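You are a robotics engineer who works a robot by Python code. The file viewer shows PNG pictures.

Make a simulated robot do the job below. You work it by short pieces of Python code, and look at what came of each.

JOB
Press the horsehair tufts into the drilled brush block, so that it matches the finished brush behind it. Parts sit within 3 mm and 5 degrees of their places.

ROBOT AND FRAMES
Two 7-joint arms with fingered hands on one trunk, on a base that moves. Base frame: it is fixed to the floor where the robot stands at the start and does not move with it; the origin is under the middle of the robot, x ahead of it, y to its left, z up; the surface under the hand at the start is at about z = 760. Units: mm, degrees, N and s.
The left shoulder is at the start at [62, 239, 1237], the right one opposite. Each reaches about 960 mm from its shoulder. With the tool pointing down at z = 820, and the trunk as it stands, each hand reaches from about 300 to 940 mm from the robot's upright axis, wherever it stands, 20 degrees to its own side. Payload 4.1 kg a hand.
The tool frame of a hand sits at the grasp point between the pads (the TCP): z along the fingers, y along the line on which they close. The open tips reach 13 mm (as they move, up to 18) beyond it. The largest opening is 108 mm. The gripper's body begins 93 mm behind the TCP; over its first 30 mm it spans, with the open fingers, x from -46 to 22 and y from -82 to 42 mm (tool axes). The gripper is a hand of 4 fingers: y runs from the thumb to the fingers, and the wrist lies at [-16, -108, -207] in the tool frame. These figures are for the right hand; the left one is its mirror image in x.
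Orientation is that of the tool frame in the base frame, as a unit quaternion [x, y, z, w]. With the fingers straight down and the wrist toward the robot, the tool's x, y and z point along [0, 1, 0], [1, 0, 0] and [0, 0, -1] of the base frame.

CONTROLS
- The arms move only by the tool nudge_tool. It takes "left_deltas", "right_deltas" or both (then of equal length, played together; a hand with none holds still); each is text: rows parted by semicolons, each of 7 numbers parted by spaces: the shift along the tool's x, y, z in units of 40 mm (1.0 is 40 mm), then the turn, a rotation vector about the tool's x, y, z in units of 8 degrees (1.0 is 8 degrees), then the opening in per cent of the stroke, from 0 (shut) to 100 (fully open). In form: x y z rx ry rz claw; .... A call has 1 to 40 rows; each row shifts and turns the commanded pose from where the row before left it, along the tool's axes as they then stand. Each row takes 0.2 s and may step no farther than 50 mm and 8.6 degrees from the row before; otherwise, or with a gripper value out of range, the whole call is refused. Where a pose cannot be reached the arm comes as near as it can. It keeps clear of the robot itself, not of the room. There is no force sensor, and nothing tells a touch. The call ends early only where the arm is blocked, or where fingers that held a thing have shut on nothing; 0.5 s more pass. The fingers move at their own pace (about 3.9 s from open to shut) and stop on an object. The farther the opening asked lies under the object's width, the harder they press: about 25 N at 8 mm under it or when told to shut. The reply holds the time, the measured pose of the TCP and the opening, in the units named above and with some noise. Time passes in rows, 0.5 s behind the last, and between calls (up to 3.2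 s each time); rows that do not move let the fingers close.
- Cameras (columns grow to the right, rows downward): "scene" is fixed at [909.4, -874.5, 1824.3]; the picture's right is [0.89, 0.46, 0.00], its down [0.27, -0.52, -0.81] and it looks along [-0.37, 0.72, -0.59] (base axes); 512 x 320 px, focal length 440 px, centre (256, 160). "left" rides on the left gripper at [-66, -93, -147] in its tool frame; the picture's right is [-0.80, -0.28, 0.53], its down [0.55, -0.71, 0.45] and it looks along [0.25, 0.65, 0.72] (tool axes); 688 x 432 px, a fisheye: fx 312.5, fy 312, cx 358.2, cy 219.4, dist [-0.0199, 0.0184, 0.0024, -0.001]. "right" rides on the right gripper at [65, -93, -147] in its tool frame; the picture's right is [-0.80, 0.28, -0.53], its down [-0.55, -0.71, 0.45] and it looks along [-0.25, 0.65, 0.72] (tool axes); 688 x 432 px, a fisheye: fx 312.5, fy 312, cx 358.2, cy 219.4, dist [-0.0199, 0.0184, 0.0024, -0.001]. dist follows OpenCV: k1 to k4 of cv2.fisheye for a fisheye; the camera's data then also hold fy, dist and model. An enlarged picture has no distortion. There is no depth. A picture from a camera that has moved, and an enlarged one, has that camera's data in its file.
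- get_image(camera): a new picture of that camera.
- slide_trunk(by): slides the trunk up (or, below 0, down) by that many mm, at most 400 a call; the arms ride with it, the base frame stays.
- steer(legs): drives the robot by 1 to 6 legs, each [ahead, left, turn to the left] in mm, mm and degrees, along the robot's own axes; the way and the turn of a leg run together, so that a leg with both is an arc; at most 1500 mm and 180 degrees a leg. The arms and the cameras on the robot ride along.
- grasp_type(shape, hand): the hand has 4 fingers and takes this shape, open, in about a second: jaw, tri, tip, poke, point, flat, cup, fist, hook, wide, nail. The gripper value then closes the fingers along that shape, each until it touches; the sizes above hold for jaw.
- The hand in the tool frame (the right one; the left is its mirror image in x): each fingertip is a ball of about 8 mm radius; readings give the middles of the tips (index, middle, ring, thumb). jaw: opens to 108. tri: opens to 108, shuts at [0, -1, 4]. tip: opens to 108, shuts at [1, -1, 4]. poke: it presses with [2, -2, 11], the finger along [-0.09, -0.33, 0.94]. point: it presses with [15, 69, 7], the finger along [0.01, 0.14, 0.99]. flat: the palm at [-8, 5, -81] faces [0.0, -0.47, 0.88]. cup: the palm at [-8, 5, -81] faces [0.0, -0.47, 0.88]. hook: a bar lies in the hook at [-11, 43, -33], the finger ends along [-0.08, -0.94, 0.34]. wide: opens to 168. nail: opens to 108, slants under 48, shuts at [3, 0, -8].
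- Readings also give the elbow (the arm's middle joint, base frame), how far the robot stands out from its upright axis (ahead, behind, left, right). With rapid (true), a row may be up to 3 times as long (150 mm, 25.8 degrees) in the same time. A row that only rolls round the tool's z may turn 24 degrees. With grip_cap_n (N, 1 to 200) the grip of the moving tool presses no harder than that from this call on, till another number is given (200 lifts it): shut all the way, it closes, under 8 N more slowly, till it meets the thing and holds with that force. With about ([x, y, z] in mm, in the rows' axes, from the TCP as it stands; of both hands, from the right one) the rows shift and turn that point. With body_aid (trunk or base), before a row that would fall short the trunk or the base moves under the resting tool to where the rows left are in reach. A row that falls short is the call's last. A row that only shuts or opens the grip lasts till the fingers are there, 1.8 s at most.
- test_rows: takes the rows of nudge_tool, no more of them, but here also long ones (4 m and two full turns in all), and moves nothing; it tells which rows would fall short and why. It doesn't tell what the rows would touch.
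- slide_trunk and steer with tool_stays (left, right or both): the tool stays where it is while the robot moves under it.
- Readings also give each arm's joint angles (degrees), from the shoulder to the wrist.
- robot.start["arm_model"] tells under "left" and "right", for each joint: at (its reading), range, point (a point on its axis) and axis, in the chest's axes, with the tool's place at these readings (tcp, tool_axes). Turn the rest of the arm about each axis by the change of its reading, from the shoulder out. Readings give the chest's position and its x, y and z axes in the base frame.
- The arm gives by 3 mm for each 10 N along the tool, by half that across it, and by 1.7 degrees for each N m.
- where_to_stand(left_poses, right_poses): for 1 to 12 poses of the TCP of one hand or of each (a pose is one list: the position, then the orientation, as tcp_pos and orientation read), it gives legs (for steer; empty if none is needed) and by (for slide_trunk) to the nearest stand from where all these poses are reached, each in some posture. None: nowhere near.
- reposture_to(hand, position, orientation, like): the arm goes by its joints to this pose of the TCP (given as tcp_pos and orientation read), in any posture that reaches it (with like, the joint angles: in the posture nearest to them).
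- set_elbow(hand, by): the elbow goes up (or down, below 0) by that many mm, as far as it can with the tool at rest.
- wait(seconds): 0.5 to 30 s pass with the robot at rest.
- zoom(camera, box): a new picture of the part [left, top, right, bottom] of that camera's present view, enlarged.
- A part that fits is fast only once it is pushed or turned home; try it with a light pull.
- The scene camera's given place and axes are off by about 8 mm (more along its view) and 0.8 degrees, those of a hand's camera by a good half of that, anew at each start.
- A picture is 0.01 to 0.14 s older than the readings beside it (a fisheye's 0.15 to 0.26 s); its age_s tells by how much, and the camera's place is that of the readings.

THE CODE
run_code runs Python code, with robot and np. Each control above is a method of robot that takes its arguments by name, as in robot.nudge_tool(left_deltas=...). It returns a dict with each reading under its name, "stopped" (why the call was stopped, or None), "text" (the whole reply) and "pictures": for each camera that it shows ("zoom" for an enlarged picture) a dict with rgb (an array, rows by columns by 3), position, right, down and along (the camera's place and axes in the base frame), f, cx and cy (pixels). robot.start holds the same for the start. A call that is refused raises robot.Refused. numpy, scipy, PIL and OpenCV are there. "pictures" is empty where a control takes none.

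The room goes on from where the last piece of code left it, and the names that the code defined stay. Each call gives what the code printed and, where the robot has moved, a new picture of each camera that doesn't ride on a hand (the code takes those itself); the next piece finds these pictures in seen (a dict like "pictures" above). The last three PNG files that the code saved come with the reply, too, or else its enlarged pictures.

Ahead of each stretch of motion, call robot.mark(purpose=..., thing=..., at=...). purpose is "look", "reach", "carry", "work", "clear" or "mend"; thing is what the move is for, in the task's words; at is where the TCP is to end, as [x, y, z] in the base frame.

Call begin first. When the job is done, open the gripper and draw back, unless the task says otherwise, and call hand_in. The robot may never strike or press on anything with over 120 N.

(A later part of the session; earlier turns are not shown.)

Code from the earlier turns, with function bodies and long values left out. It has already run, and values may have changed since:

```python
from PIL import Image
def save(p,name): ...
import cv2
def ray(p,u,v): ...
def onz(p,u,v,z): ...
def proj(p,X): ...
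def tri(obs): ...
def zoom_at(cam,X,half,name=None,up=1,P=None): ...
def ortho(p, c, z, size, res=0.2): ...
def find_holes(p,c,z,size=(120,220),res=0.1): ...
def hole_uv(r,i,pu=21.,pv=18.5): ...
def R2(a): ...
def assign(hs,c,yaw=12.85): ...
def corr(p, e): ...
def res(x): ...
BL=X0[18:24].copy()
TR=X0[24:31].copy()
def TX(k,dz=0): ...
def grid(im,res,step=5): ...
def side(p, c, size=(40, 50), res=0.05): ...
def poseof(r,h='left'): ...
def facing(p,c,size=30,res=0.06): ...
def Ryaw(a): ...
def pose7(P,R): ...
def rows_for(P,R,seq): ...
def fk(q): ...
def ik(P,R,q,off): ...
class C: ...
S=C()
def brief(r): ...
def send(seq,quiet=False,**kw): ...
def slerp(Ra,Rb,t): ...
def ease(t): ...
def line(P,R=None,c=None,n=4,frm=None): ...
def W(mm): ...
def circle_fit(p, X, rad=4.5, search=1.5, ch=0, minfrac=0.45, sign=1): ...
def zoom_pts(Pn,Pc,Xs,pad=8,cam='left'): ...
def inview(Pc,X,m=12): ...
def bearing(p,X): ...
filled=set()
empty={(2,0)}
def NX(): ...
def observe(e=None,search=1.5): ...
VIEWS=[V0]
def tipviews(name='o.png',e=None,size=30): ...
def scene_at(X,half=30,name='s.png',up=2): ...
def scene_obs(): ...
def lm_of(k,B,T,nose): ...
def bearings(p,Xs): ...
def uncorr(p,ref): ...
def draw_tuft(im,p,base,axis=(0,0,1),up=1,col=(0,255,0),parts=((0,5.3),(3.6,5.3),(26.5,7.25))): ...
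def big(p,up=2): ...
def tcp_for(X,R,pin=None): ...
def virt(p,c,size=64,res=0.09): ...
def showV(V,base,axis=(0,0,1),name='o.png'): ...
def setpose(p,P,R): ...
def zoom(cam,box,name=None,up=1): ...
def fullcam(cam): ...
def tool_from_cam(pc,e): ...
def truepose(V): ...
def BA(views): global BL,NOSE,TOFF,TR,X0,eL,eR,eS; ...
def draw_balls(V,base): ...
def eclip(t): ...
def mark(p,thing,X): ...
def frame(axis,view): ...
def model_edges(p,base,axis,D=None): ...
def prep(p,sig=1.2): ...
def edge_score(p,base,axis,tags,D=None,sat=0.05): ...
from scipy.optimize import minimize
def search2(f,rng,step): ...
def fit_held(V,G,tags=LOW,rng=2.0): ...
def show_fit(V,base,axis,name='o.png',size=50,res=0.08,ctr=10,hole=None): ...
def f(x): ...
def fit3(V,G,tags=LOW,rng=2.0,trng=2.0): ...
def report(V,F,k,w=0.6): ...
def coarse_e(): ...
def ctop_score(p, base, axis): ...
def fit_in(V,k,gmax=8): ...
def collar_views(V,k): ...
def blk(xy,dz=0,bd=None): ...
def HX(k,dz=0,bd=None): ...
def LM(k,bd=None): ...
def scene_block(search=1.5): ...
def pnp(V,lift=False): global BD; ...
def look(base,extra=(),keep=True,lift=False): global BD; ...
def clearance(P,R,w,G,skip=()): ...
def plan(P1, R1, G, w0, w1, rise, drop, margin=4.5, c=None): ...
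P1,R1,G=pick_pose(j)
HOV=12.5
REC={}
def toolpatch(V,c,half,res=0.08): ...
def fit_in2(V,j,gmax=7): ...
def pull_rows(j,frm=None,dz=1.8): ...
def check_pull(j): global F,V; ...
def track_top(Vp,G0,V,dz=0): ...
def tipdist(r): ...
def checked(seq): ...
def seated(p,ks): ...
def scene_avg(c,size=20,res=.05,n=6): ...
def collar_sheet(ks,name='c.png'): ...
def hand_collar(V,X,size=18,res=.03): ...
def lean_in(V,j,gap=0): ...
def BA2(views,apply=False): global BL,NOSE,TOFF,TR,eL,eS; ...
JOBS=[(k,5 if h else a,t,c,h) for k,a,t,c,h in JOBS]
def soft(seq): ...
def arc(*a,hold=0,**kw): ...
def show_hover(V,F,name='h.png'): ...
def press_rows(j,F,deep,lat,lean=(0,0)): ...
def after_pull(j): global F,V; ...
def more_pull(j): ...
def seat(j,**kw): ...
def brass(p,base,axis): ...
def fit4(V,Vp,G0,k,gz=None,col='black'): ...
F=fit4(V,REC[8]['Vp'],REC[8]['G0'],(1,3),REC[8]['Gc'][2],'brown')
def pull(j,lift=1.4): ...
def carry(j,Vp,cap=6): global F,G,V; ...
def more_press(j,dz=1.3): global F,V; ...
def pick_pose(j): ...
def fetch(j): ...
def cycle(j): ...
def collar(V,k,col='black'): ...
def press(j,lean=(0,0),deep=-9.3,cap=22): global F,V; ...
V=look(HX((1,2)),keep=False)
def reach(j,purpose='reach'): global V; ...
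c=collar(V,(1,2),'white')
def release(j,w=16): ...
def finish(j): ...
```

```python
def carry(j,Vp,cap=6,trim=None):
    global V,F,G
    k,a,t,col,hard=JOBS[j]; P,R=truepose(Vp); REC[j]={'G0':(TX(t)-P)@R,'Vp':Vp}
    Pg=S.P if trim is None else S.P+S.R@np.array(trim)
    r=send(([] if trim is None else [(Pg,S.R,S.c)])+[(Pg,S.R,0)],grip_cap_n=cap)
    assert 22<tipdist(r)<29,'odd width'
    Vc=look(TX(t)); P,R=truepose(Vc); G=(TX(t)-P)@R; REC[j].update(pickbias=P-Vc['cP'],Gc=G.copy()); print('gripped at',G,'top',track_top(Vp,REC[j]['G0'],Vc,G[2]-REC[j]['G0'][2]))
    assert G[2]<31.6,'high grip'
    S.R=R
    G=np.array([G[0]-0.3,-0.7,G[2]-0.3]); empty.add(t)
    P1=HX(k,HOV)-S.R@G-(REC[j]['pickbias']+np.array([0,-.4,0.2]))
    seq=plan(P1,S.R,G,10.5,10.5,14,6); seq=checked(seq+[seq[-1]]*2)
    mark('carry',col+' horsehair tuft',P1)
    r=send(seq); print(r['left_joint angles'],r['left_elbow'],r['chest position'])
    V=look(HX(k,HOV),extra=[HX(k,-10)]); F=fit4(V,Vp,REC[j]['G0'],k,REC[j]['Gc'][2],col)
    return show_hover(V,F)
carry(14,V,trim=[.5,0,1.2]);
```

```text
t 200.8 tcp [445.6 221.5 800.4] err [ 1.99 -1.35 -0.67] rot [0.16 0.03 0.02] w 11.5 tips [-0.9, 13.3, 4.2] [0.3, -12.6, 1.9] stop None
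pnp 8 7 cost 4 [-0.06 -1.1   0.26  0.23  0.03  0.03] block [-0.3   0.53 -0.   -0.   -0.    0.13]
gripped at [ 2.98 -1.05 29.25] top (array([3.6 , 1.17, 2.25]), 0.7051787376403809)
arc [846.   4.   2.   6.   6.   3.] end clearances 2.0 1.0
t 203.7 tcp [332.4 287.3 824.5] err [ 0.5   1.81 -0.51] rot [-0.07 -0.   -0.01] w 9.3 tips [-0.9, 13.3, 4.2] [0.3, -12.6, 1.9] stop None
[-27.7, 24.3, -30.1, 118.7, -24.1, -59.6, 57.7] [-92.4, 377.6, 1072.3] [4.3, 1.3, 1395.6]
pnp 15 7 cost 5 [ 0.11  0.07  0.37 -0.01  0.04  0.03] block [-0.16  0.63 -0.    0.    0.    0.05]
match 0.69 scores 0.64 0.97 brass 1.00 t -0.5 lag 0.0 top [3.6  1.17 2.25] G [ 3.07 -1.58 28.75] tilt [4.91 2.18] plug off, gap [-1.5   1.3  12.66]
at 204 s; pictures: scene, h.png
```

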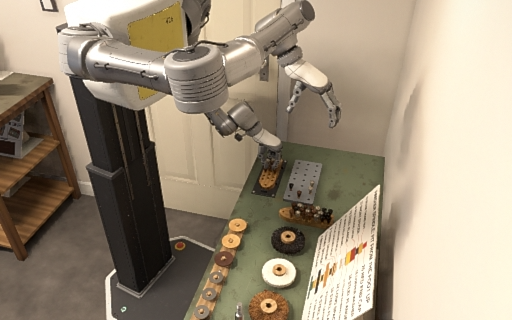

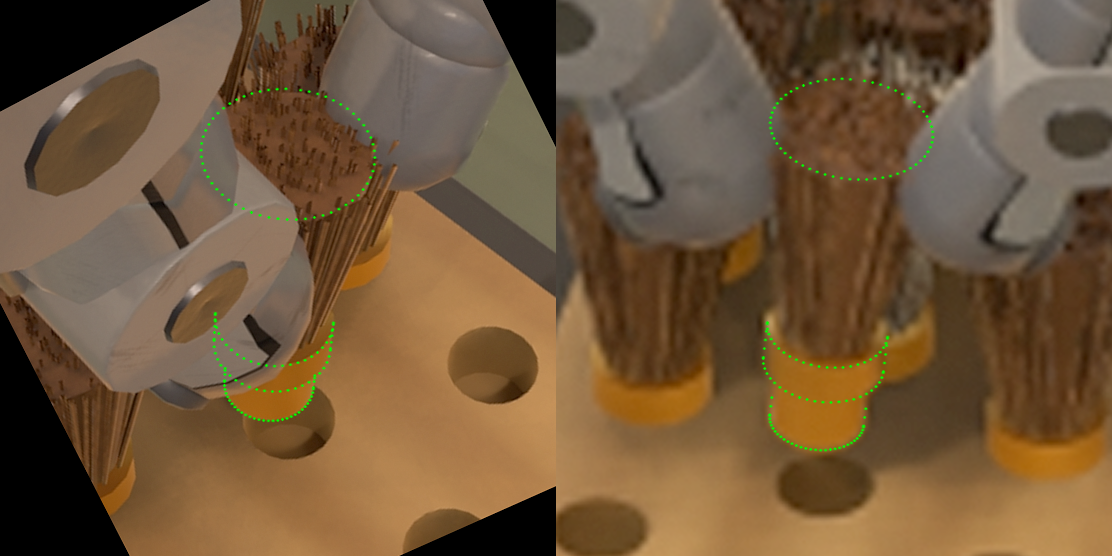

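```python
def press(j,lean=(0,0),deep=-9.3,cap=22):
    global V,F
    k=JOBS[j][0]; tl=np.degrees(np.linalg.norm(F['axis'][:2]))
    assert F['s1']>.42 and F['ss']>.7 and F['q']>.45 and np.linalg.norm(F['off'][:2])<3.5 and tl<6,'check the fit'
    a=JOBS[j][1]; lat=np.array([2.0,.1,0] if a>15 else [2.2,-1.0,0] if a<0 else [1.8,-1.0,0])
    seq=press_rows(j,F,deep,lat,lean); mark('work',JOBS[j][3]+' horsehair tuft',REC[j]['seat'])
    send((line(seq[1][0],seq[1][1],n=4) if tl>3.3 else seq[:2])+seq[2:4]); seq=[(seq[3][0]*.8+seq[4][0]*.2,seq[3][1],0)]+seq[4:]
    r=send(seq,grip_cap_n=cap); filled.add(k)
    V=look(HX(k),keep=False); F=collar(V,k,JOBS[j][3]); REC[j]['Vpress']=V; print('deflection',V['tP']-V['cP']-REC[j]['hovbias'],REC[j]['lat'],'G',F['G'])
    Image.fromarray(F['im']).save('p.png')
    return F['im']
finish(14); fetch(15)
c=collar(V,(1,1),'brown'); Image.fromarray(np.vstack([np.array(Image.open('p.png')),c['im']])).save('p.png')
```

```text
t 205.4 tcp [330.8 282.7 817.4] err [ 0.46 -0.13  0.72] rot [-0.08 -0.32 -0.16] w 10.0 tips [-0.9, 13.3, 4.2] [0.3, -12.6, 1.9] stop None
t 207.1 tcp [330.7 282.4 808.7] err [ 2.16 -1.43  5.62] rot [-0.03 -0.64 -0.24] w 9.9 tips [-2.4, 12.5, 4.0] [-2.0, -11.1, 1.9] stop None
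pnp 13 6 cost 15 [ 1.2  -2.05  6.91  0.02 -0.42 -0.09] block [-0.16  0.55 -0.    0.    0.    0.05]
(1, 1) collar gap by top 0.35 (0.36), by bottom -0.40 (0.40), by scene -0.15 (0.78)
deflection [ 1.09 -2.12  6.55] [ 1.8 -1.   0. ] G [ 3.92 -0.53 26.24]
top off [-0.95 -1.08] match 0.59 by outline [-0.5  -1.15] 0.29 lean deg [-1.88 -2.12] top in tool [ 3.5   0.97 -0.9 ]
t 208.6 tcp [332.2 282.9 811.3] err [ 1.08 -0.67 -2.03] rot [-0.2  -0.09 -0.16] w 8.5 tips [-0.6, 12.1, 4.8] [-0.3, -13.0, 2.9] stop None
pnp 13 6 cost 3 [-0.41 -0.97 -0.55  0.02  0.05 -0.02] block [-0.07  0.69  0.54 -0.2  -0.01  0.05]
(1, 1) collar gap by top 0.40 (0.37), by bottom 0.15 (0.45), by scene -0.05 (0.80)
block lifted at the hole by 0.64 G [ 3.46 -1.53 28.09] bias change [-0.52 -1.04 -0.91]
top off [-0.17 -0.05] match 0.72 by outline [-0.29 -0.31] 0.25 lean deg [-0.35 -0.1 ] top in tool [3.92 0.81 1.19]
t 210.1 tcp [331.9 281.8 811.5] err [ 0.61 -1.73 -0.49] rot [-0.11 -0.16 -0.16] w 17.3 tips [0.0, 17.0, 4.2] [-0.3, -16.2, 3.1] stop None
arc [837.   3.   2.   7.   7.   4.] end clearances -0.5 2.7
t 213.2 tcp [497.6 308.9 798.2] err [ 0.32  1.37 -2.24] rot [-0.1   0.05 -0.13] w 17.2 tips [0.5, 17.6, 4.8] [0.4, -18.2, 2.9] stop None
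[-4.4, 12.6, -20.8, 95.9, -22.9, -69.3, 65.5] [69.3, 313.3, 1017.0] [5.5, 1.3, 1395.1]
pnp 12 6 cost 4 [-0.17  0.15 -0.21 -0.17  0.1  -0.05] block [ 0.11  0.6  -0.    0.   -0.    0.16]
tuft in tool [ 0.16 -1.09 28.15] wanted [ 0.4 -0.4 28.2]
t 214.3 tcp [497.5 309.  798.3] err [ 0.22  1.47 -2.14] rot [-0.26 -0.   -0.13] w 10.0 tips [-2.8, 11.9, 4.7] [0.5, -14.8, 3.4] stop None
pnp 12 5 cost 3 [-0.37  0.17 -0.09 -0.19  0.07 -0.05] block [ 0.07  0.61  0.   -0.   -0.    0.22]
gripped at [ 0.03 -0.94 28.27] top (array([-0.24, -0.69,  1.27]), 0.9082770347595215)
arc [845.4   4.    2.    7.    7.    3. ] end clearances 4.8 2.4
t 217.1 tcp [352.9 282.2 823.4] err [ 0.94  0.6  -0.98] rot [-0.07 -0.08 -0.08] w 10.2 tips [-1.7, 11.7, 4.5] [0.5, -14.8, 3.4] stop None
[-24.5, 12.8, -26.8, 114.5, -32.3, -70.4, 67.4] [-71.4, 302.6, 1043.4] [3.4, -0.4, 1394.4]
pnp 18 5 cost 3 [ 0.   -0.32 -0.54 -0.    0.01  0.01] block [ 0.12  0.64 -0.    0.   -0.    0.12]
match 0.81 scores 0.64 0.85 brass 1.00 t -0.7 lag -0.2 top [-0.16 -0.53  1.27] G [-0.32 -1.65 27.68] tilt [1.52 1.07] plug off, gap [-0.52 -0.83 12.15]
(1, 1) collar gap by top 0.15 (0.66), by bottom 0.10 (0.75), by scene -0.05 (0.78)
at 217 s; pictures: scene, s.png, h.png, p.png
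```

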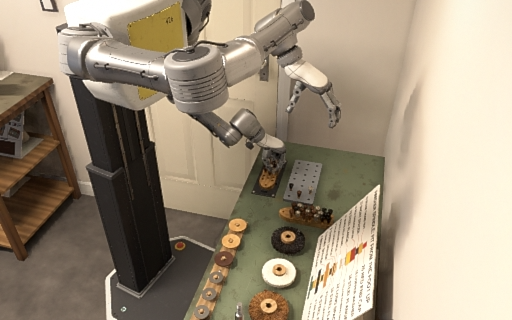

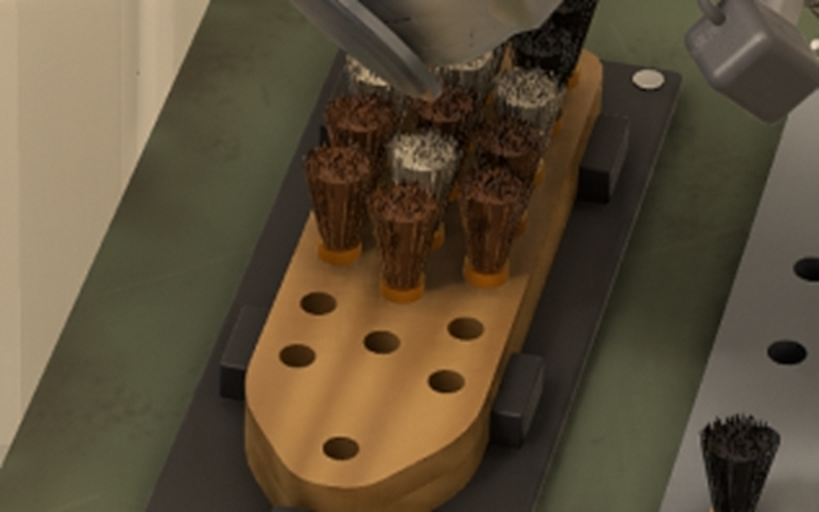

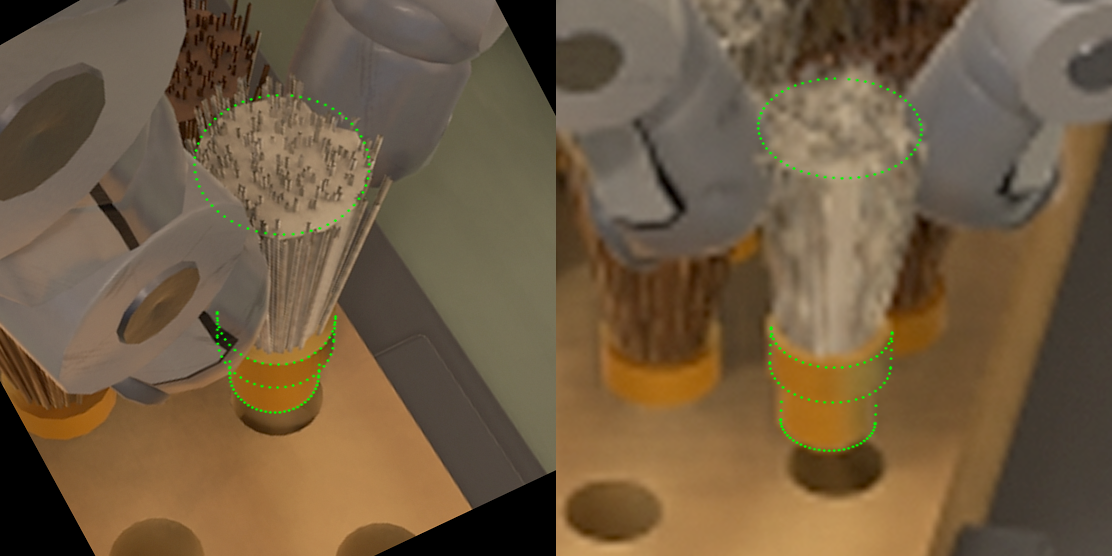

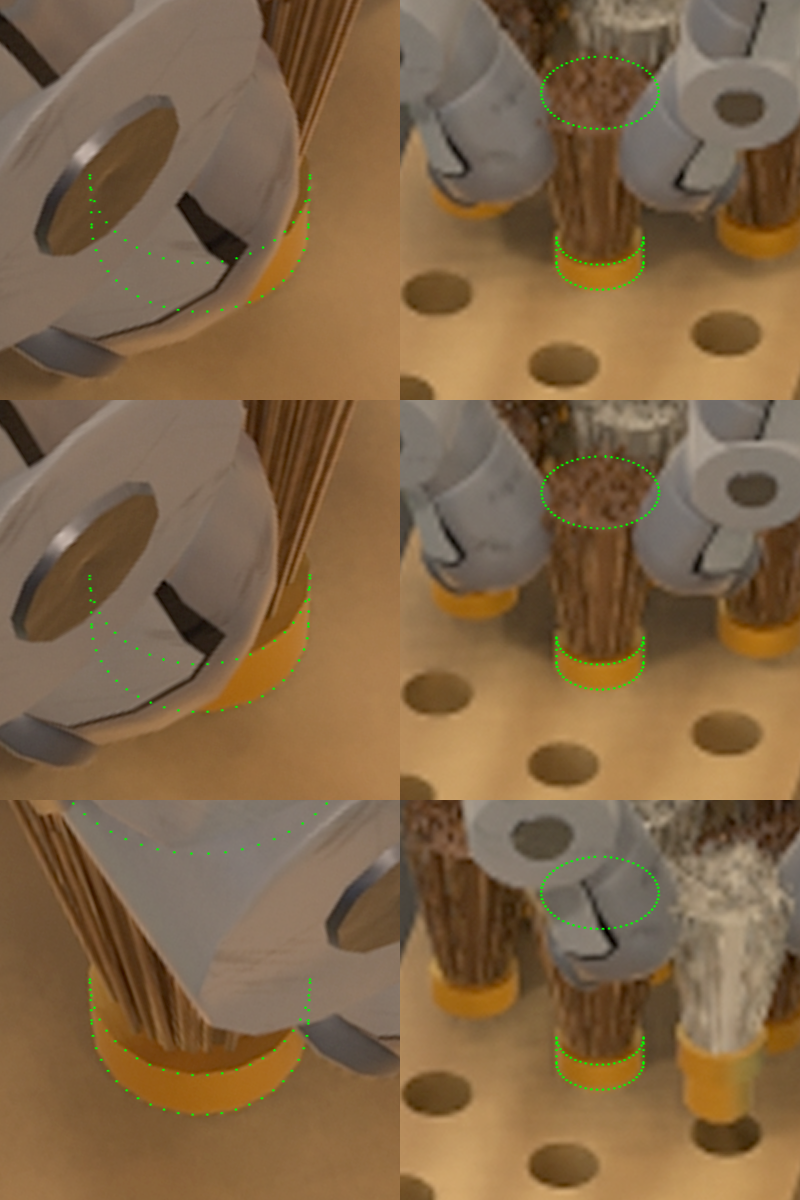

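```python
finish(15); fetch(16)
```

```text
t 218.2 tcp [352.5 281.6 817.3] err [ 0.94 -0.18  0.72] rot [-0.36 -0.08 -0.18] w 10.5 tips [-1.7, 11.7, 4.5] [-0.2, -13.3, 3.3] stop None
t 219.9 tcp [352.1 280.8 809.4] err [ 2.54 -0.88  6.42] rot [-0.3  -0.49 -0.08] w 7.1 tips [-1.7, 11.7, 4.5] [-0.1, -11.7, 2.0] stop None
pnp 17 5 cost 17 [ 1.22 -1.04  6.66 -0.1  -0.33 -0.06] block [ 0.07  0.54 -0.    0.   -0.    0.07]
(2, 1) collar gap by top -0.20 (0.47), by bottom 0.25 (0.56), by scene 0.05 (0.78)
deflection [ 1.22 -0.72  7.2 ] [2.  0.1 0. ] G [-0.08 -0.71 25.56]
top off [ 0.35 -0.01] match 0.76 by outline [ 0.47 -0.22] 0.33 lean deg [ 0.69 -0.02] top in tool [-0.53  0.45 -1.42]
t 221.4 tcp [352.5 281.3 811.2] err [ 0.68 -0.69 -2.56] rot [-0.41  0.07 -0.08] w 8.8 tips [-1.7, 11.7, 4.5] [0.2, -15.6, 2.8] stop None
pnp 17 5 cost 17 [-0.05 -0.52 -0.45 -0.39  0.26 -0.14] block [-0.11  0.61  1.2  -0.6  -0.64  0.43]
(2, 1) collar gap by top -0.10 (0.57), by bottom 0.05 (0.67), by scene 0.20 (0.77)
block lifted at the hole by 1.90 G [ 0.   -1.55 27.23] bias change [-0.05 -0.21  0.09]
top off [ 0.1 -0.4] match 0.81 by outline [-0.28 -0.5 ] 0.38 lean deg [ 0.19 -0.79] top in tool [-0.12 -1.2   0.24]
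t 222.9 tcp [351.8 282.  812.1] err [-0.23 -0.1   0.94] rot [-0.31  0.02 -0.18] w 15.2 tips [-0.6, 16.0, 4.8] [-0.3, -17.2, 3.1] stop None
arc [832.2   3.    2.   10.   10.    4. ] end clearances 0.3 3.1
t 226.5 tcp [504.2 274.5 800.4] err [-0.48  0.54  0.1 ] rot [ 0.16 -0.02  0.11] w 16.5 tips [-0.6, 16.0, 4.8] [0.7, -18.3, 2.7] stop None
[-0.1, 35.4, -36.8, 101.4, 7.2, -47.3, 35.2] [94.5, 445.3, 1070.7] [3.6, 2.2, 1395.3]
pnp 8 4 cost 2 [-1.   -0.75  0.18  0.12  0.01  0.09] block [-0.17  0.48 -0.   -0.   -0.    0.51]
tuft in tool [ 0.75  0.09 28.4 ] wanted [ 0.4 -0.4 28.2]
t 227.6 tcp [504.3 274.5 800.4] err [-0.38  0.54  0.1 ] rot [ 0.16 -0.02  0.11] w 7.6 tips [-2.5, 12.2, 5.1] [0.1, -13.8, 3.2] stop None
pnp 8 4 cost 2 [-0.87 -0.34 -0.18  0.12  0.01  0.11] block [-0.2   0.42 -0.    0.   -0.    0.56]
gripped at [ 0.33  0.05 28.04] top (array([ 0.03, -0.79,  1.04]), 0.9075642824172974)
arc [857.2   5.    2.    8.    8.    4. ] end clearances 4.8 2.5
t 231.1 tcp [317.2 273.7 823. ] err [ 0.43  1.42 -1.24] rot [ 0.05 -0.03  0.01] w 7.2 tips [-0.7, 12.0, 4.4] [0.1, -13.8, 3.2] stop None
[-26.9, 38.5, -35.0, 121.2, -9.1, -44.8, 38.4] [-79.5, 455.8, 1115.1] [3.6, 2.1, 1396.8]
pnp 8 5 cost 2 [-0.96 -0.63 -0.67  0.11  0.05  0.06] block [-0.16  0.45 -0.    0.   -0.    0.48]
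match 0.83 scores 0.64 1.02 brass 1.00 t -0.5 lag -0.2 top [-0.13 -0.39  1.04] G [ 0.01 -1.12 27.6 ] tilt [ 0.91 -1.11] plug off, gap [-0.62  0.33 11.95]
at 231 s; pictures: scene, p.png, s.png, h.png
```

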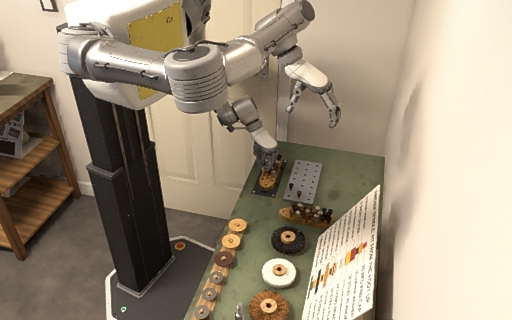

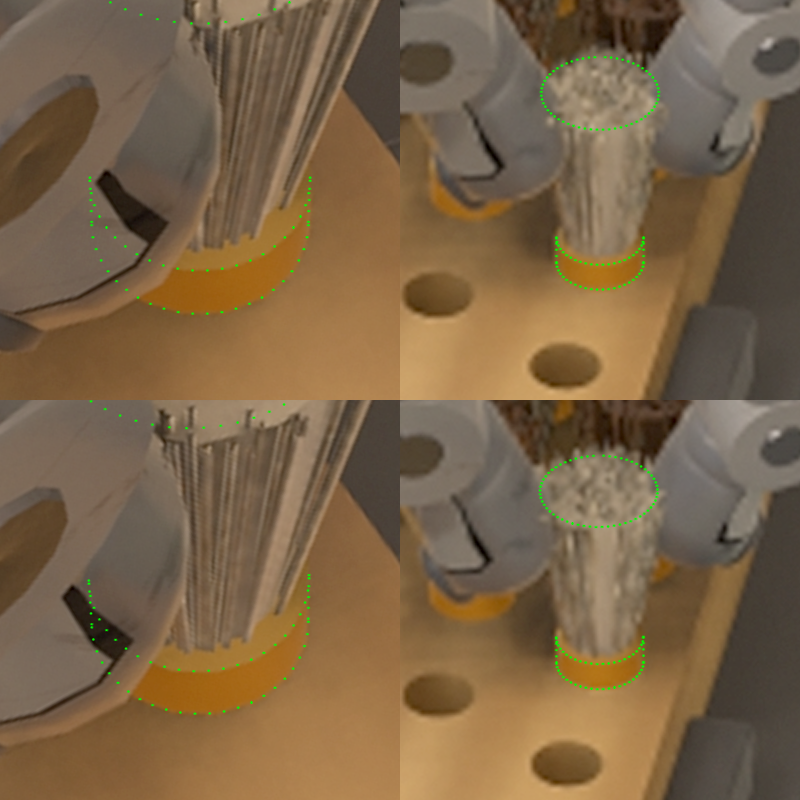

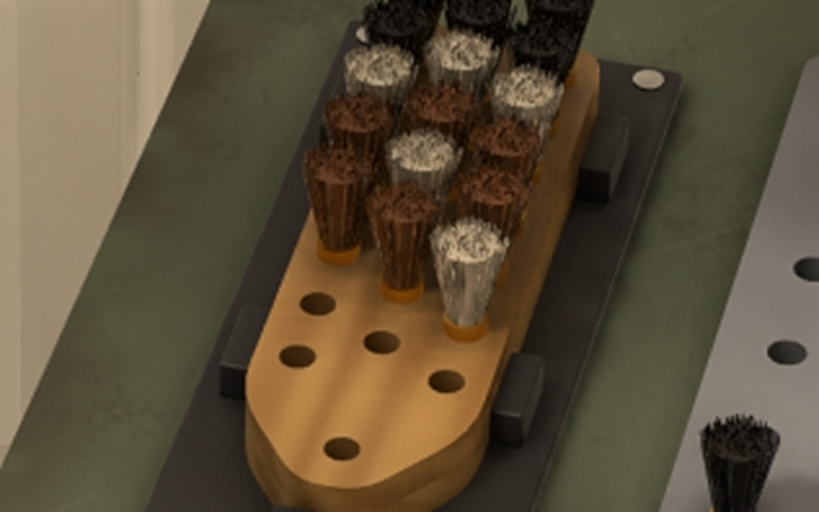

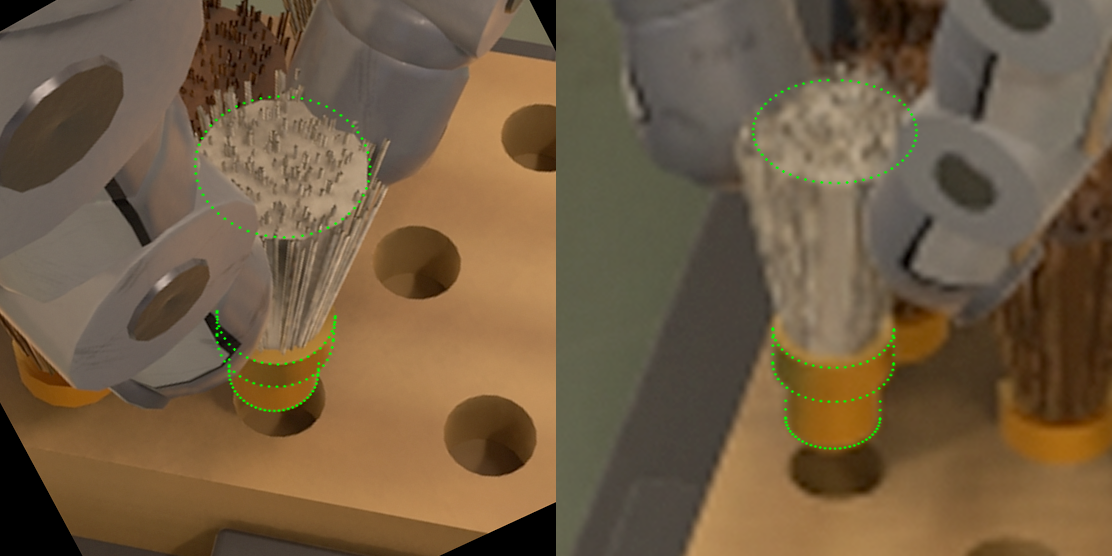

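```python
def pick_pose(j):
    k,a,t,col,hard=JOBS[j]; R=Ryaw(BL[3]+a); G=np.array([2.7 if hard else 0.4,0.2 if hard else -0.4,29.6 if hard else 28.2])
    b=np.mean([REC[i]['pickbias'] for i in sorted(REC) if 'pickbias' in REC[i]][-4:],0)
    return TX(t)-R@G-b,R,G
finish(16); fetch(17)
```

```text
t 232.4 tcp [317.  273.8 817.3] err [0.15 1.17 0.69] rot [-0.26 -0.28  0.01] w 8.4 tips [-0.7, 12.0, 4.4] [0.1, -13.8, 3.2] stop None
t 234.1 tcp [316.5 271.9 809.2] err [ 1.85 -1.73  6.19] rot [-0.29 -0.6  -0.15] w 7.6 tips [-1.1, 11.4, 3.5] [0.0, -12.6, 3.8] stop None
pnp 8 3 cost 12 [ 1.01 -1.32  6.4  -0.08 -0.36  0.06] block [-0.19  0.41 -0.    0.   -0.    0.49]
(0, 1) collar gap by top 0.10 (0.78), by bottom 0.15 (0.57), by scene 0.05 (0.76)
deflection [ 1.98 -0.69  7.07] [ 2.2 -1.   0. ] G [-0.27 -1.02 25.29]
top off [-0.03 -0.  ] match 0.83 by outline [-0.54 -0.08] 0.35 lean deg [-0.05 -0.01] top in tool [-0.66 -0.36 -1.7 ]
t 235.6 tcp [316.  274.  812.4] err [-1.26  1.17 -1.2 ] rot [-0.08 -0.13  0.01] w 6.5 tips [-1.4, 12.0, 4.9] [0.4, -14.7, 4.2] stop None
pnp 8 4 cost 4 [-1.21 -0.34 -1.12 -0.03 -0.02  0.06] block [-0.33  0.53  0.55 -0.33  0.28  0.23]
(0, 1) collar gap by top 0.05 (0.62), by bottom 0.30 (0.67), by scene 0.40 (0.76)
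block lifted at the hole by 0.86 G [-0.4  -1.62 27.23] bias change [-0.24  0.28 -0.45]
top off [-0.19  0.12] match 0.82 by outline [-0.51  0.09] 0.39 lean deg [-0.38  0.24] top in tool [-0.53 -1.21  0.23]
t 237.5 tcp [317.2 273.1 811.9] err [-0.12  0.55 -0.14] rot [-0.08 -0.13  0.01] w 13.6 tips [-1.2, 16.3, 4.4] [0.5, -16.8, 4.0] stop None
arc [833.   3.   2.   6.   6.   4.] end clearances -0.4 3.6
t 240.0 tcp [435.8 255.5 800.7] err [ 0.78  0.27 -1.04] rot [ 0.09 -0.07  0.11] w 14.8 tips [-1.1, 16.8, 5.4] [1.2, -18.4, 4.4] stop None
[-13.4, 16.4, -28.4, 105.9, -21.1, -61.9, 54.0] [2.3, 332.9, 1028.8] [2.3, 1.4, 1396.4]
pnp 9 3 cost 4 [-0.62 -0.44 -0.22  0.1   0.06  0.2 ] block [ 0.07  0.61 -0.    0.   -0.    0.42]
tuft in tool [ 2.64  0.28 29.44] wanted [ 2.7  0.2 29.6]
t 241.1 tcp [435.6 255.5 800.7] err [ 0.58  0.27 -1.04] rot [ 0.09 -0.07  0.11] w 9.4 tips [-1.9, 12.5, 4.9] [0.2, -13.5, 3.3] stop None
pnp 9 3 cost 2 [-0.64 -0.36 -0.34  0.09  0.04  0.19] block [ 0.04  0.57 -0.    0.   -0.    0.47]
gripped at [ 2.57  0.27 29.32] top (array([ 3.12, -0.28,  2.32]), 0.739352285861969)
arc [850.7   5.    2.    6.    6.    3. ] end clearances 4.8 1.8
t 242.5 tcp [395.6 260.5 848.4] err [57.72 -4.42 22.72] rot [-0.06 -0.2  -0.08] w 0.1 tips [-2.4, 5.5, 4.7] [-1.0, -7.9, 4.3] stop stopped in row 5 (left hand): the held thing left the tool; the commanded pose is now the measured one
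clock: 242.5
left_tcp_pos: [395.6, 260.5, 848.4]
left_orientation: [0.585, 0.811, 0.001, 0.001]
left_width: 0.1
left_shape: tip
left_fingertips: [[-2.4, 5.5, 4.7], [9.6, -4.4, -51.4], [26.8, -7.5, -60.0], [-1.0, -7.9, 4.3]]
left_joint angles: [-18.7, 18.8, -29.2, 118.2, -21.1, -68.0, 52.1]
left_elbow: [-33.1, 342.4, 1037.3]
right_tcp_pos: [564.9, 40.4, 1247.6]
right_orientation: [0.707, 0.707, -0.002, 0.0]
right_width: 107.8
right_shape: jaw
right_fingertips: [[9.1, 60.4, 3.9], [-9.6, 62.5, 2.8], [-28.1, 61.9, -0.8], [-7.2, -60.7, 2.5]]
right_joint angles: [93.3, 35.0, -69.7, 103.6, -117.9, 90.9, -93.2]
right_elbow: [469.2, -306.1, 1474.2]
left joints allow a turn about the tool's z of: [330.0, -50.0]
trunk travel left (down, up): [-902.0, 38.0]
robot x, y, heading: [-1.5, 0.8, -0.1]
stands out: [647.0, 289.0, 418.0, 363.0]
chest position: [2.1, 1.2, 1395.1]
chest axes: [[1.0, -0.0001, -0.0019], [0.0001, 1.0, -0.0007], [0.0019, 0.0007, 1.0]]
stopped in row 5 (left hand): the held thing left the tool; the commanded pose is now the measured one
Traceback (most recent call last):
  File "code85", line 6, in <module>
    finish(16); fetch(17)
                ~~~~~^^^^
  File "code75", line 7, in fetch
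    carry(j,V)
    ~~~~~^^^^^
  File "code82", line 15, in carry
    r=send(seq); print(r['left_joint angles'],r['left_elbow'],r['chest position'])
  File "code12", line 15, in send
    if r['stopped']: print(r['text']); raise RuntimeError('stopped')
                                       ^^^^^^^^^^^^^^^^^^^^^^^^^^^^^
RuntimeError: stopped
at 242 s; pictures: scene, p.png, s.png
```

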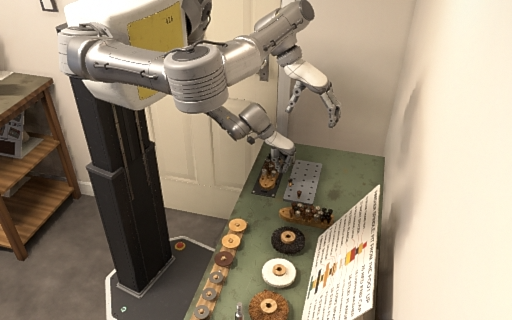

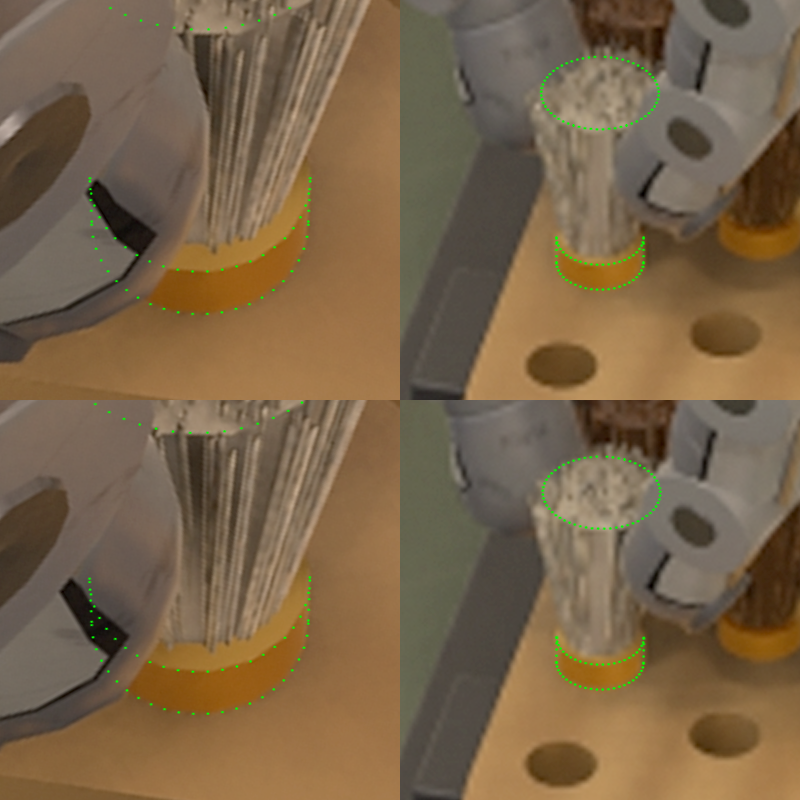

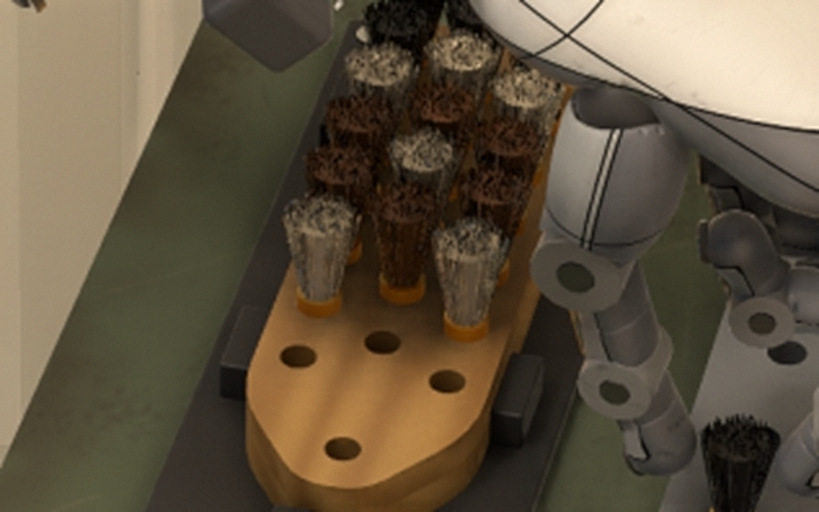

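```python
S.P,S.R=poseof(S.r)
draw_balls(VIEWS[-1],TX((0,1)))
zoom('scene',[225,125,395,231],'s.png',2.6)
Image.fromarray(big(fullcam('left'))).save('l.png')
```

```text
at 242 s; pictures: o.png, s.png, l.png
```

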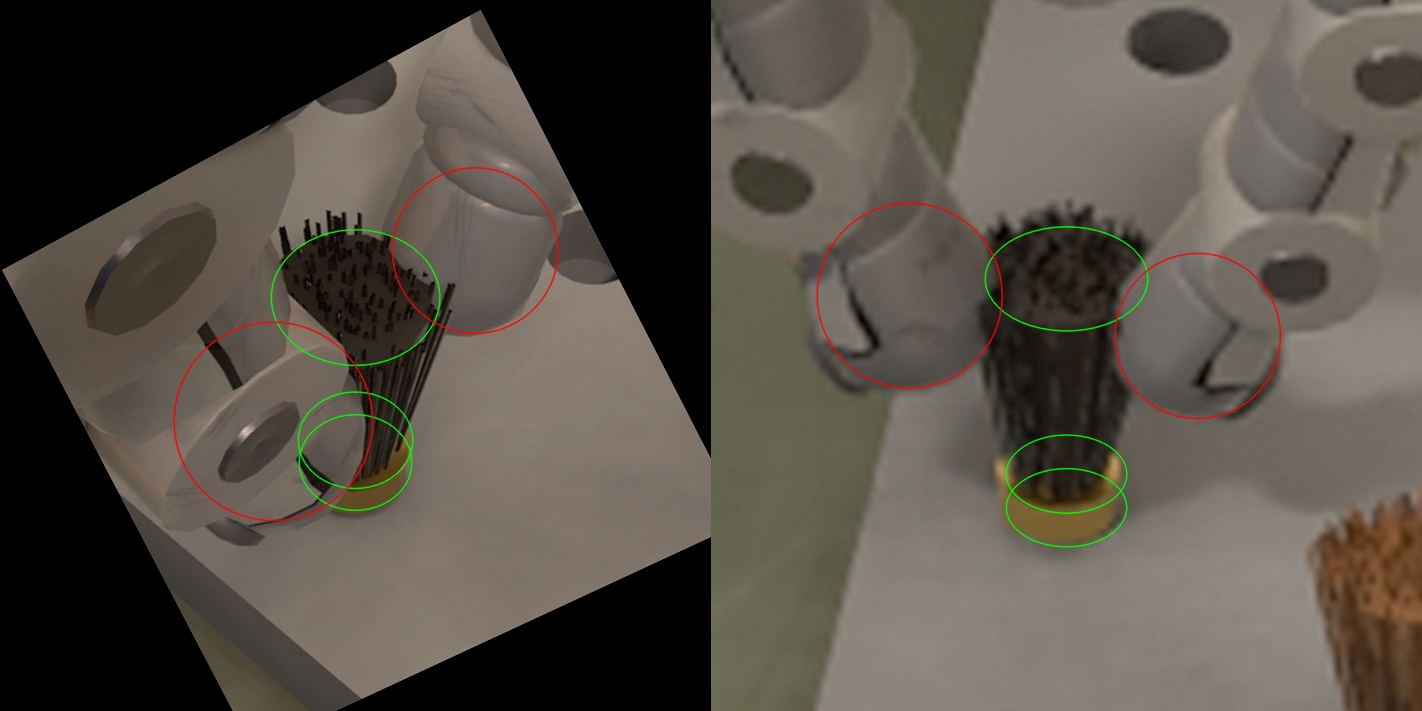

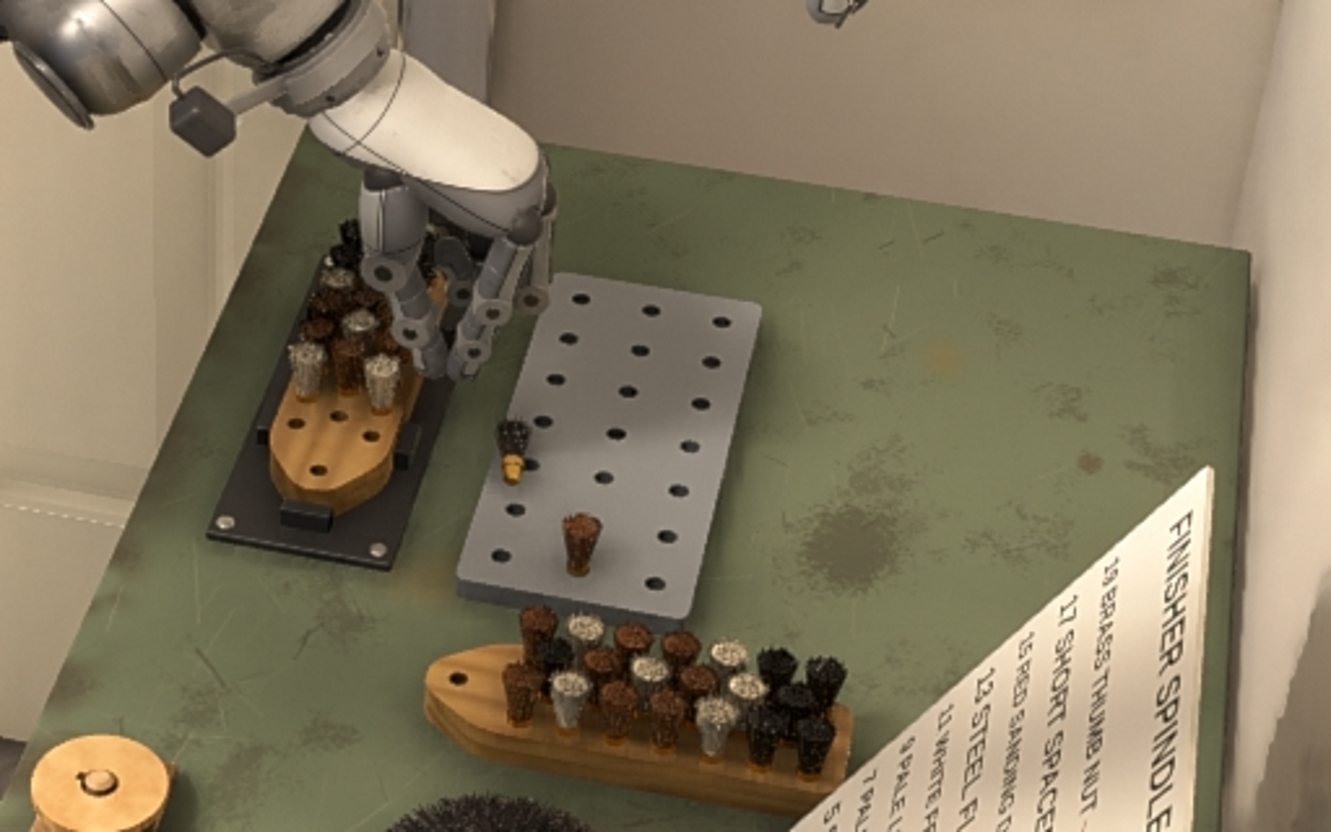

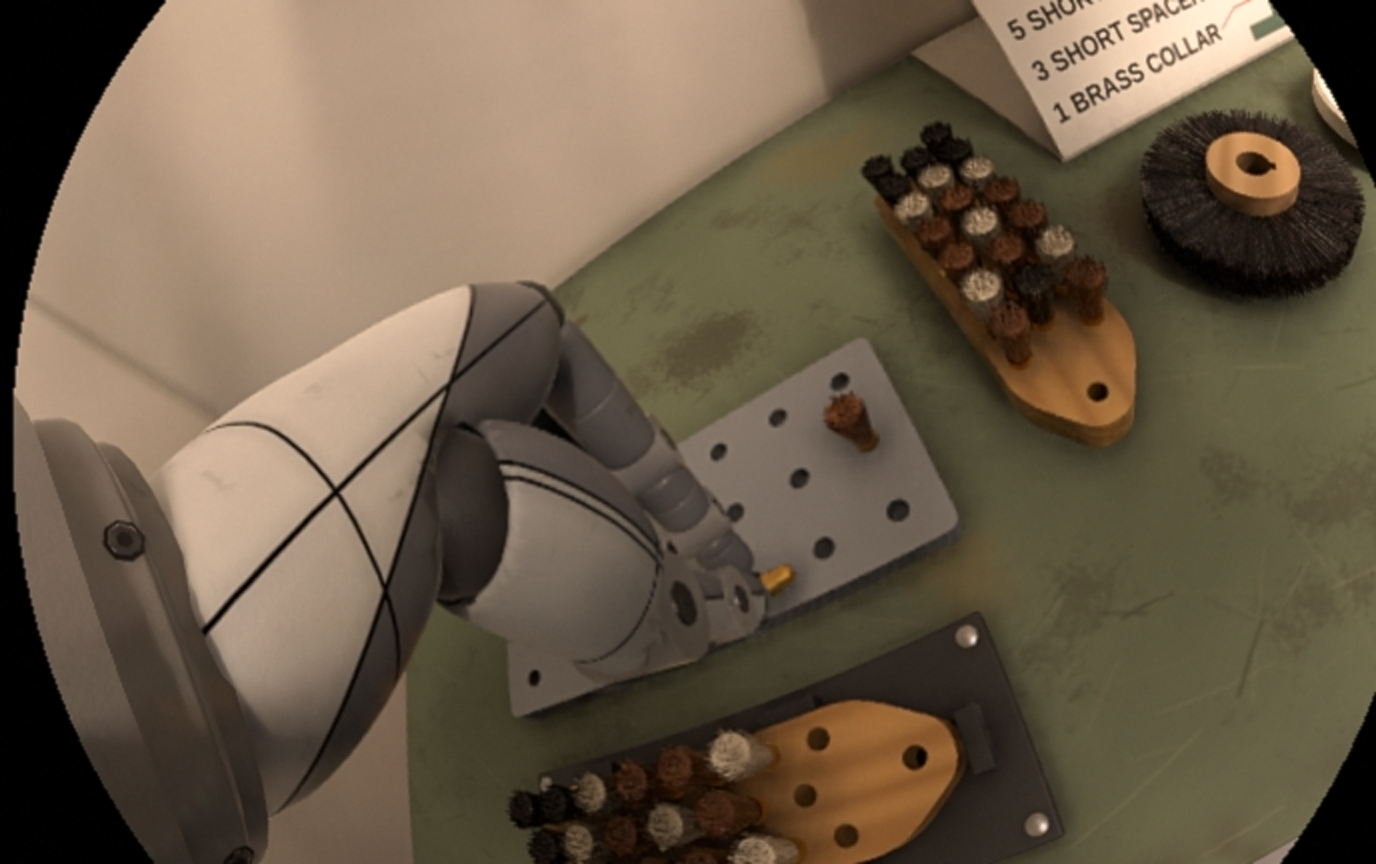

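```python
a0=scene_at(TX((0,2),5),18,None)
r=robot.wait(seconds=1.0); S.r=r; brief(r)
V=look(TX((0,2)),keep=False); P,R=truepose(V)
a1=scene_at(TX((0,2),5),18,None)
Image.fromarray(np.hstack([virt(a,TX((0,2),5)+[-5,5,0],70,.1)['rgb'] for a in (a0,a1)])).save('s.png')
Image.fromarray(big(V['z'],1.3)).save('z.png')
```

```text
t 243.5 tcp [396.6 260.8 848. ] err [ 1.   0.3 -0.4] rot [-0.03  0.16 -0.  ] w 0.1 tips [-1.7, 5.2, 5.7] [-2.0, -8.2, 2.9] stop None
pnp 12 3 cost 5 [-0.07 -0.87  0.05  0.11  0.25  0.09] block [ 0.06  0.64 -0.    0.   -0.    0.44]
at 243 s; pictures: scene, s.png, z.png
```

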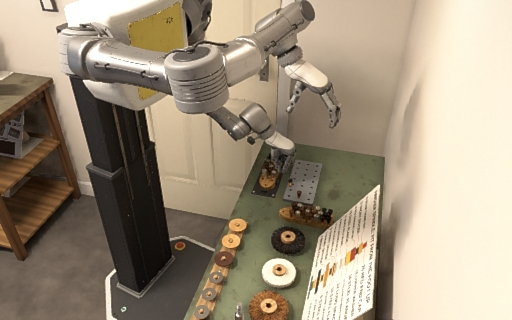

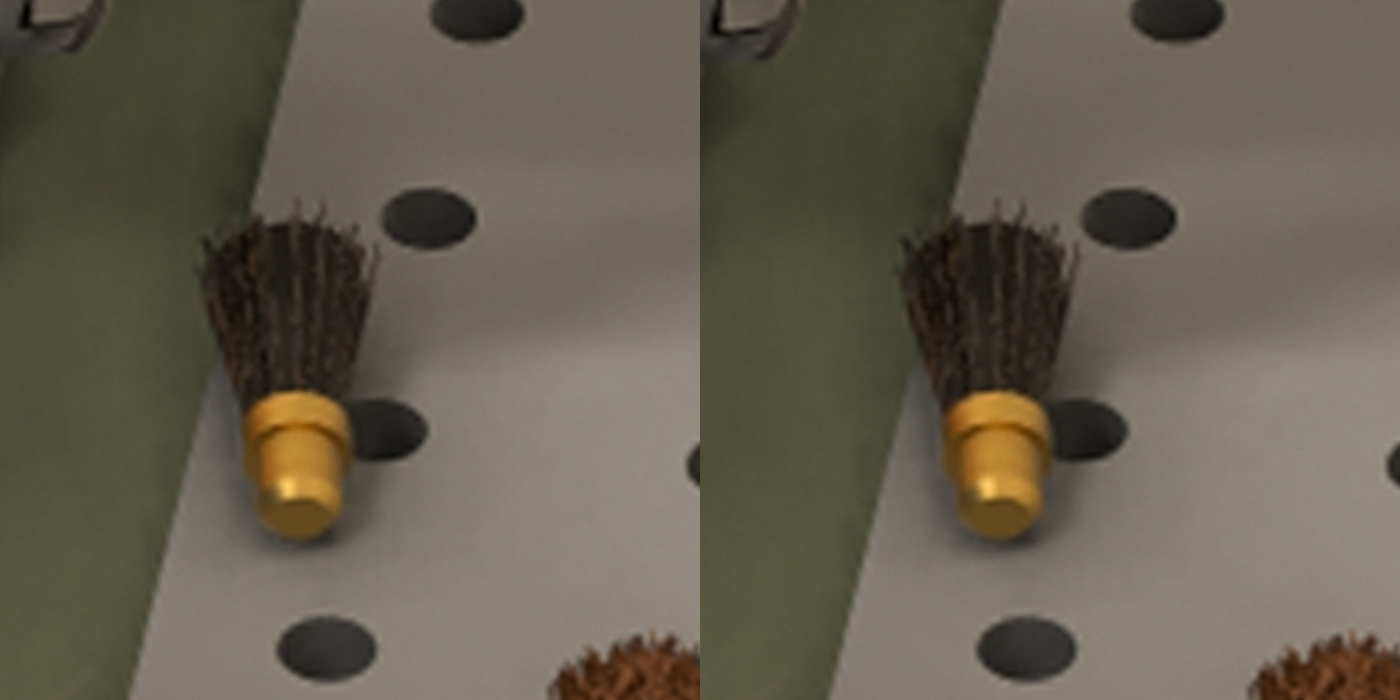

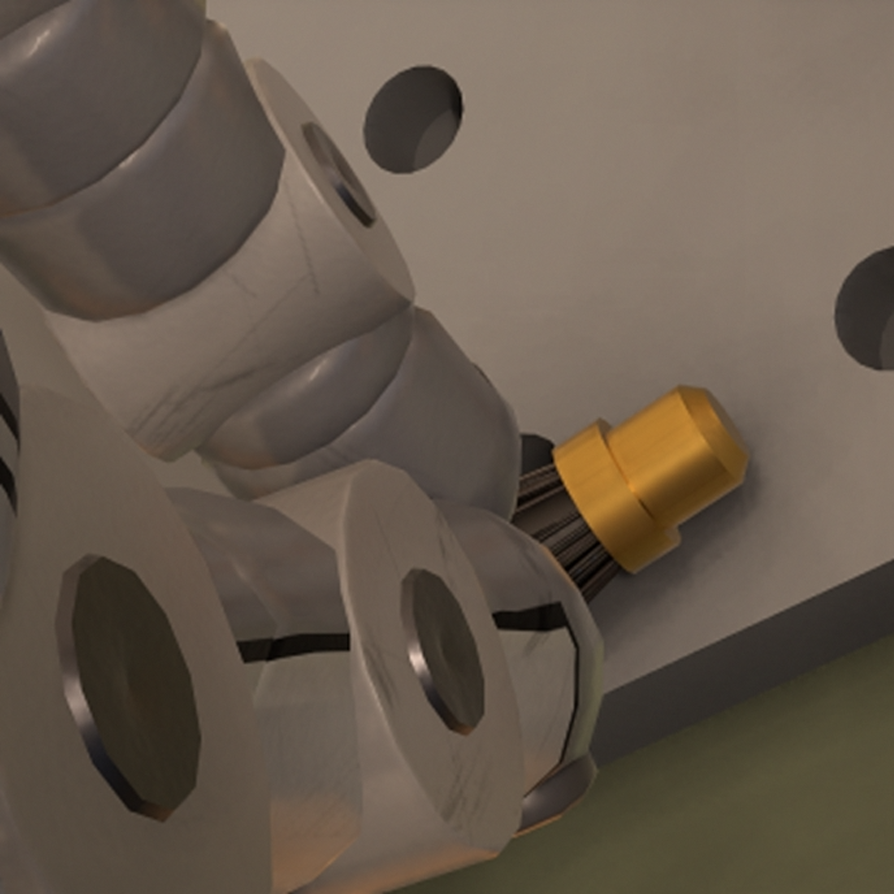

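```python
def lying_edges(p,base,a):
    a,f,s=frame(a,p['position']-base); E=[]
    def ring(h,r,lim,n):
        t=np.radians(np.linspace(-lim,lim,n)); d=np.cos(t)[:,None]*f+np.sin(t)[:,None]*s; E.append((base+a*h+r*d,np.cross(a,d)))
    def sides(h0,h1,r0,r1,n):
        for sg in(-1,1):
            h=np.linspace(h0,h1,n)[:,None]; r=np.linspace(r0,r1,n)[:,None]; t=(h1-h0)*a+sg*(r1-r0)*s; E.append((base+h*a+sg*r*s,np.tile(t/np.linalg.norm(t),(n,1))))
    sides(-6.3,-1,4.28,4.28,8); sides(.2,3.8,5.46,5.46,6); ring(4,5.46,80,14); ring(0,5.46,80,14); ring(-8.5,3.0,170,16)
    n=len(E); sides(6,27,4.9,8.6,10); ring(27,7.3,80,10)
    return E[:n],E[n:]
def es(p,E,sat=.04):
    gx,gy=prep(p); X=np.vstack([e[0] for e in E]);T=np.vstack([e[1] for e in E])
    uv=proj(p,X); t=proj(p,X+T*.1)-uv; t/=np.linalg.norm(t,axis=1,keepdims=True); uv=(uv-.5).astype(np.float32)
    a=cv2.remap(gx,uv[None,:,0],uv[None,:,1],cv2.INTER_LINEAR)[0]; b=cv2.remap(gy,uv[None,:,0],uv[None,:,1],cv2.INTER_LINEAR)[0]
    v=np.maximum(np.linalg.norm(-a*t[:,1:2]+b*t[:,0:1],axis=1)-np.linalg.norm(a*t[:,0:1]+b*t[:,1:2],axis=1),0); return np.mean(v/(v+sat))
def adir(az,el): az,el=np.radians([az,el]); return np.array([np.cos(az)*np.cos(el),np.sin(az)*np.cos(el),np.sin(el)])
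def fit_free(ps,base,az,el,sig=(1.5,1.5,.7,3,2),n=2500):
    x0=np.r_[base,az,el]; sg=np.array(sig)
    def f(x):
        a=adir(*x[3:]); return -sum(es(p,E[0])+.35*es(p,E[1]) for p in ps for E in [lying_edges(p,x[:3],a)])+.004*np.sum(((x-x0)/sg)**2)
    rs=np.random.RandomState(0); c=sorted([x0+rs.randn(5)*sg*.7 for _ in range(n)],key=f)[:6]
    s=min((minimize(f,x,method='Nelder-Mead',options=dict(initial_simplex=np.vstack([x,x+np.diag([.2,.2,.2,1,1])]),maxfev=400)) for x in c),key=lambda s:s.fun)
    print('free fit',s.x,'score %.2f'%-s.fun); return s.x[:3],adir(*s.x[3:])
def show_free(ps,base,a,name='o.png',size=60):
    ims=[]
    for p in ps:
        q=virt(p,base+a*10,size,size/620); im=(255*(q['rgb']/255.)**0.75).astype(np.uint8); E=lying_edges(p,base,a)
        for X,_ in E[0]+E[1]:
            for uv in proj(q,X)-.5: cv2.circle(im,tuple(np.round(uv*16).astype(int).tolist()),12,(0,255,0),-1,cv2.LINE_AA,4)
        ims.append(im)
    Image.fromarray(np.hstack(ims)).save(name)
b0=onz(V['z'],640/1.3,480/1.3,TR[2]+5.6); print(b0)
lb,la=fit_free([V['z'],a1],b0,114,0); show_free([V['z'],a1],lb,la)
print('in tray frame',(lb-TX((0,2)))[:2]@R2(TR[3]),(lb+25*la-TX((0,2)))[:2]@R2(TR[3]),'height',lb[2]-TR[2])
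print('tray edge',(onz(V['z'],750/1.3,625/1.3,TR[2])-TX((0,2)))[:2]@R2(TR[3]))
S.P=P-np.array([-.6,-.4,-.3]); S.R=R
```

```text
[422.7  276.96 777.69]
free fit [422.69 277.08 777.47 113.91   3.95] score 1.61
in tray frame [ -6.3  -12.31] [-10.91  12.2 ] height 5.382822562413594
tray edge [-17.88 -15.27]
at 243 s; pictures: o.png
```

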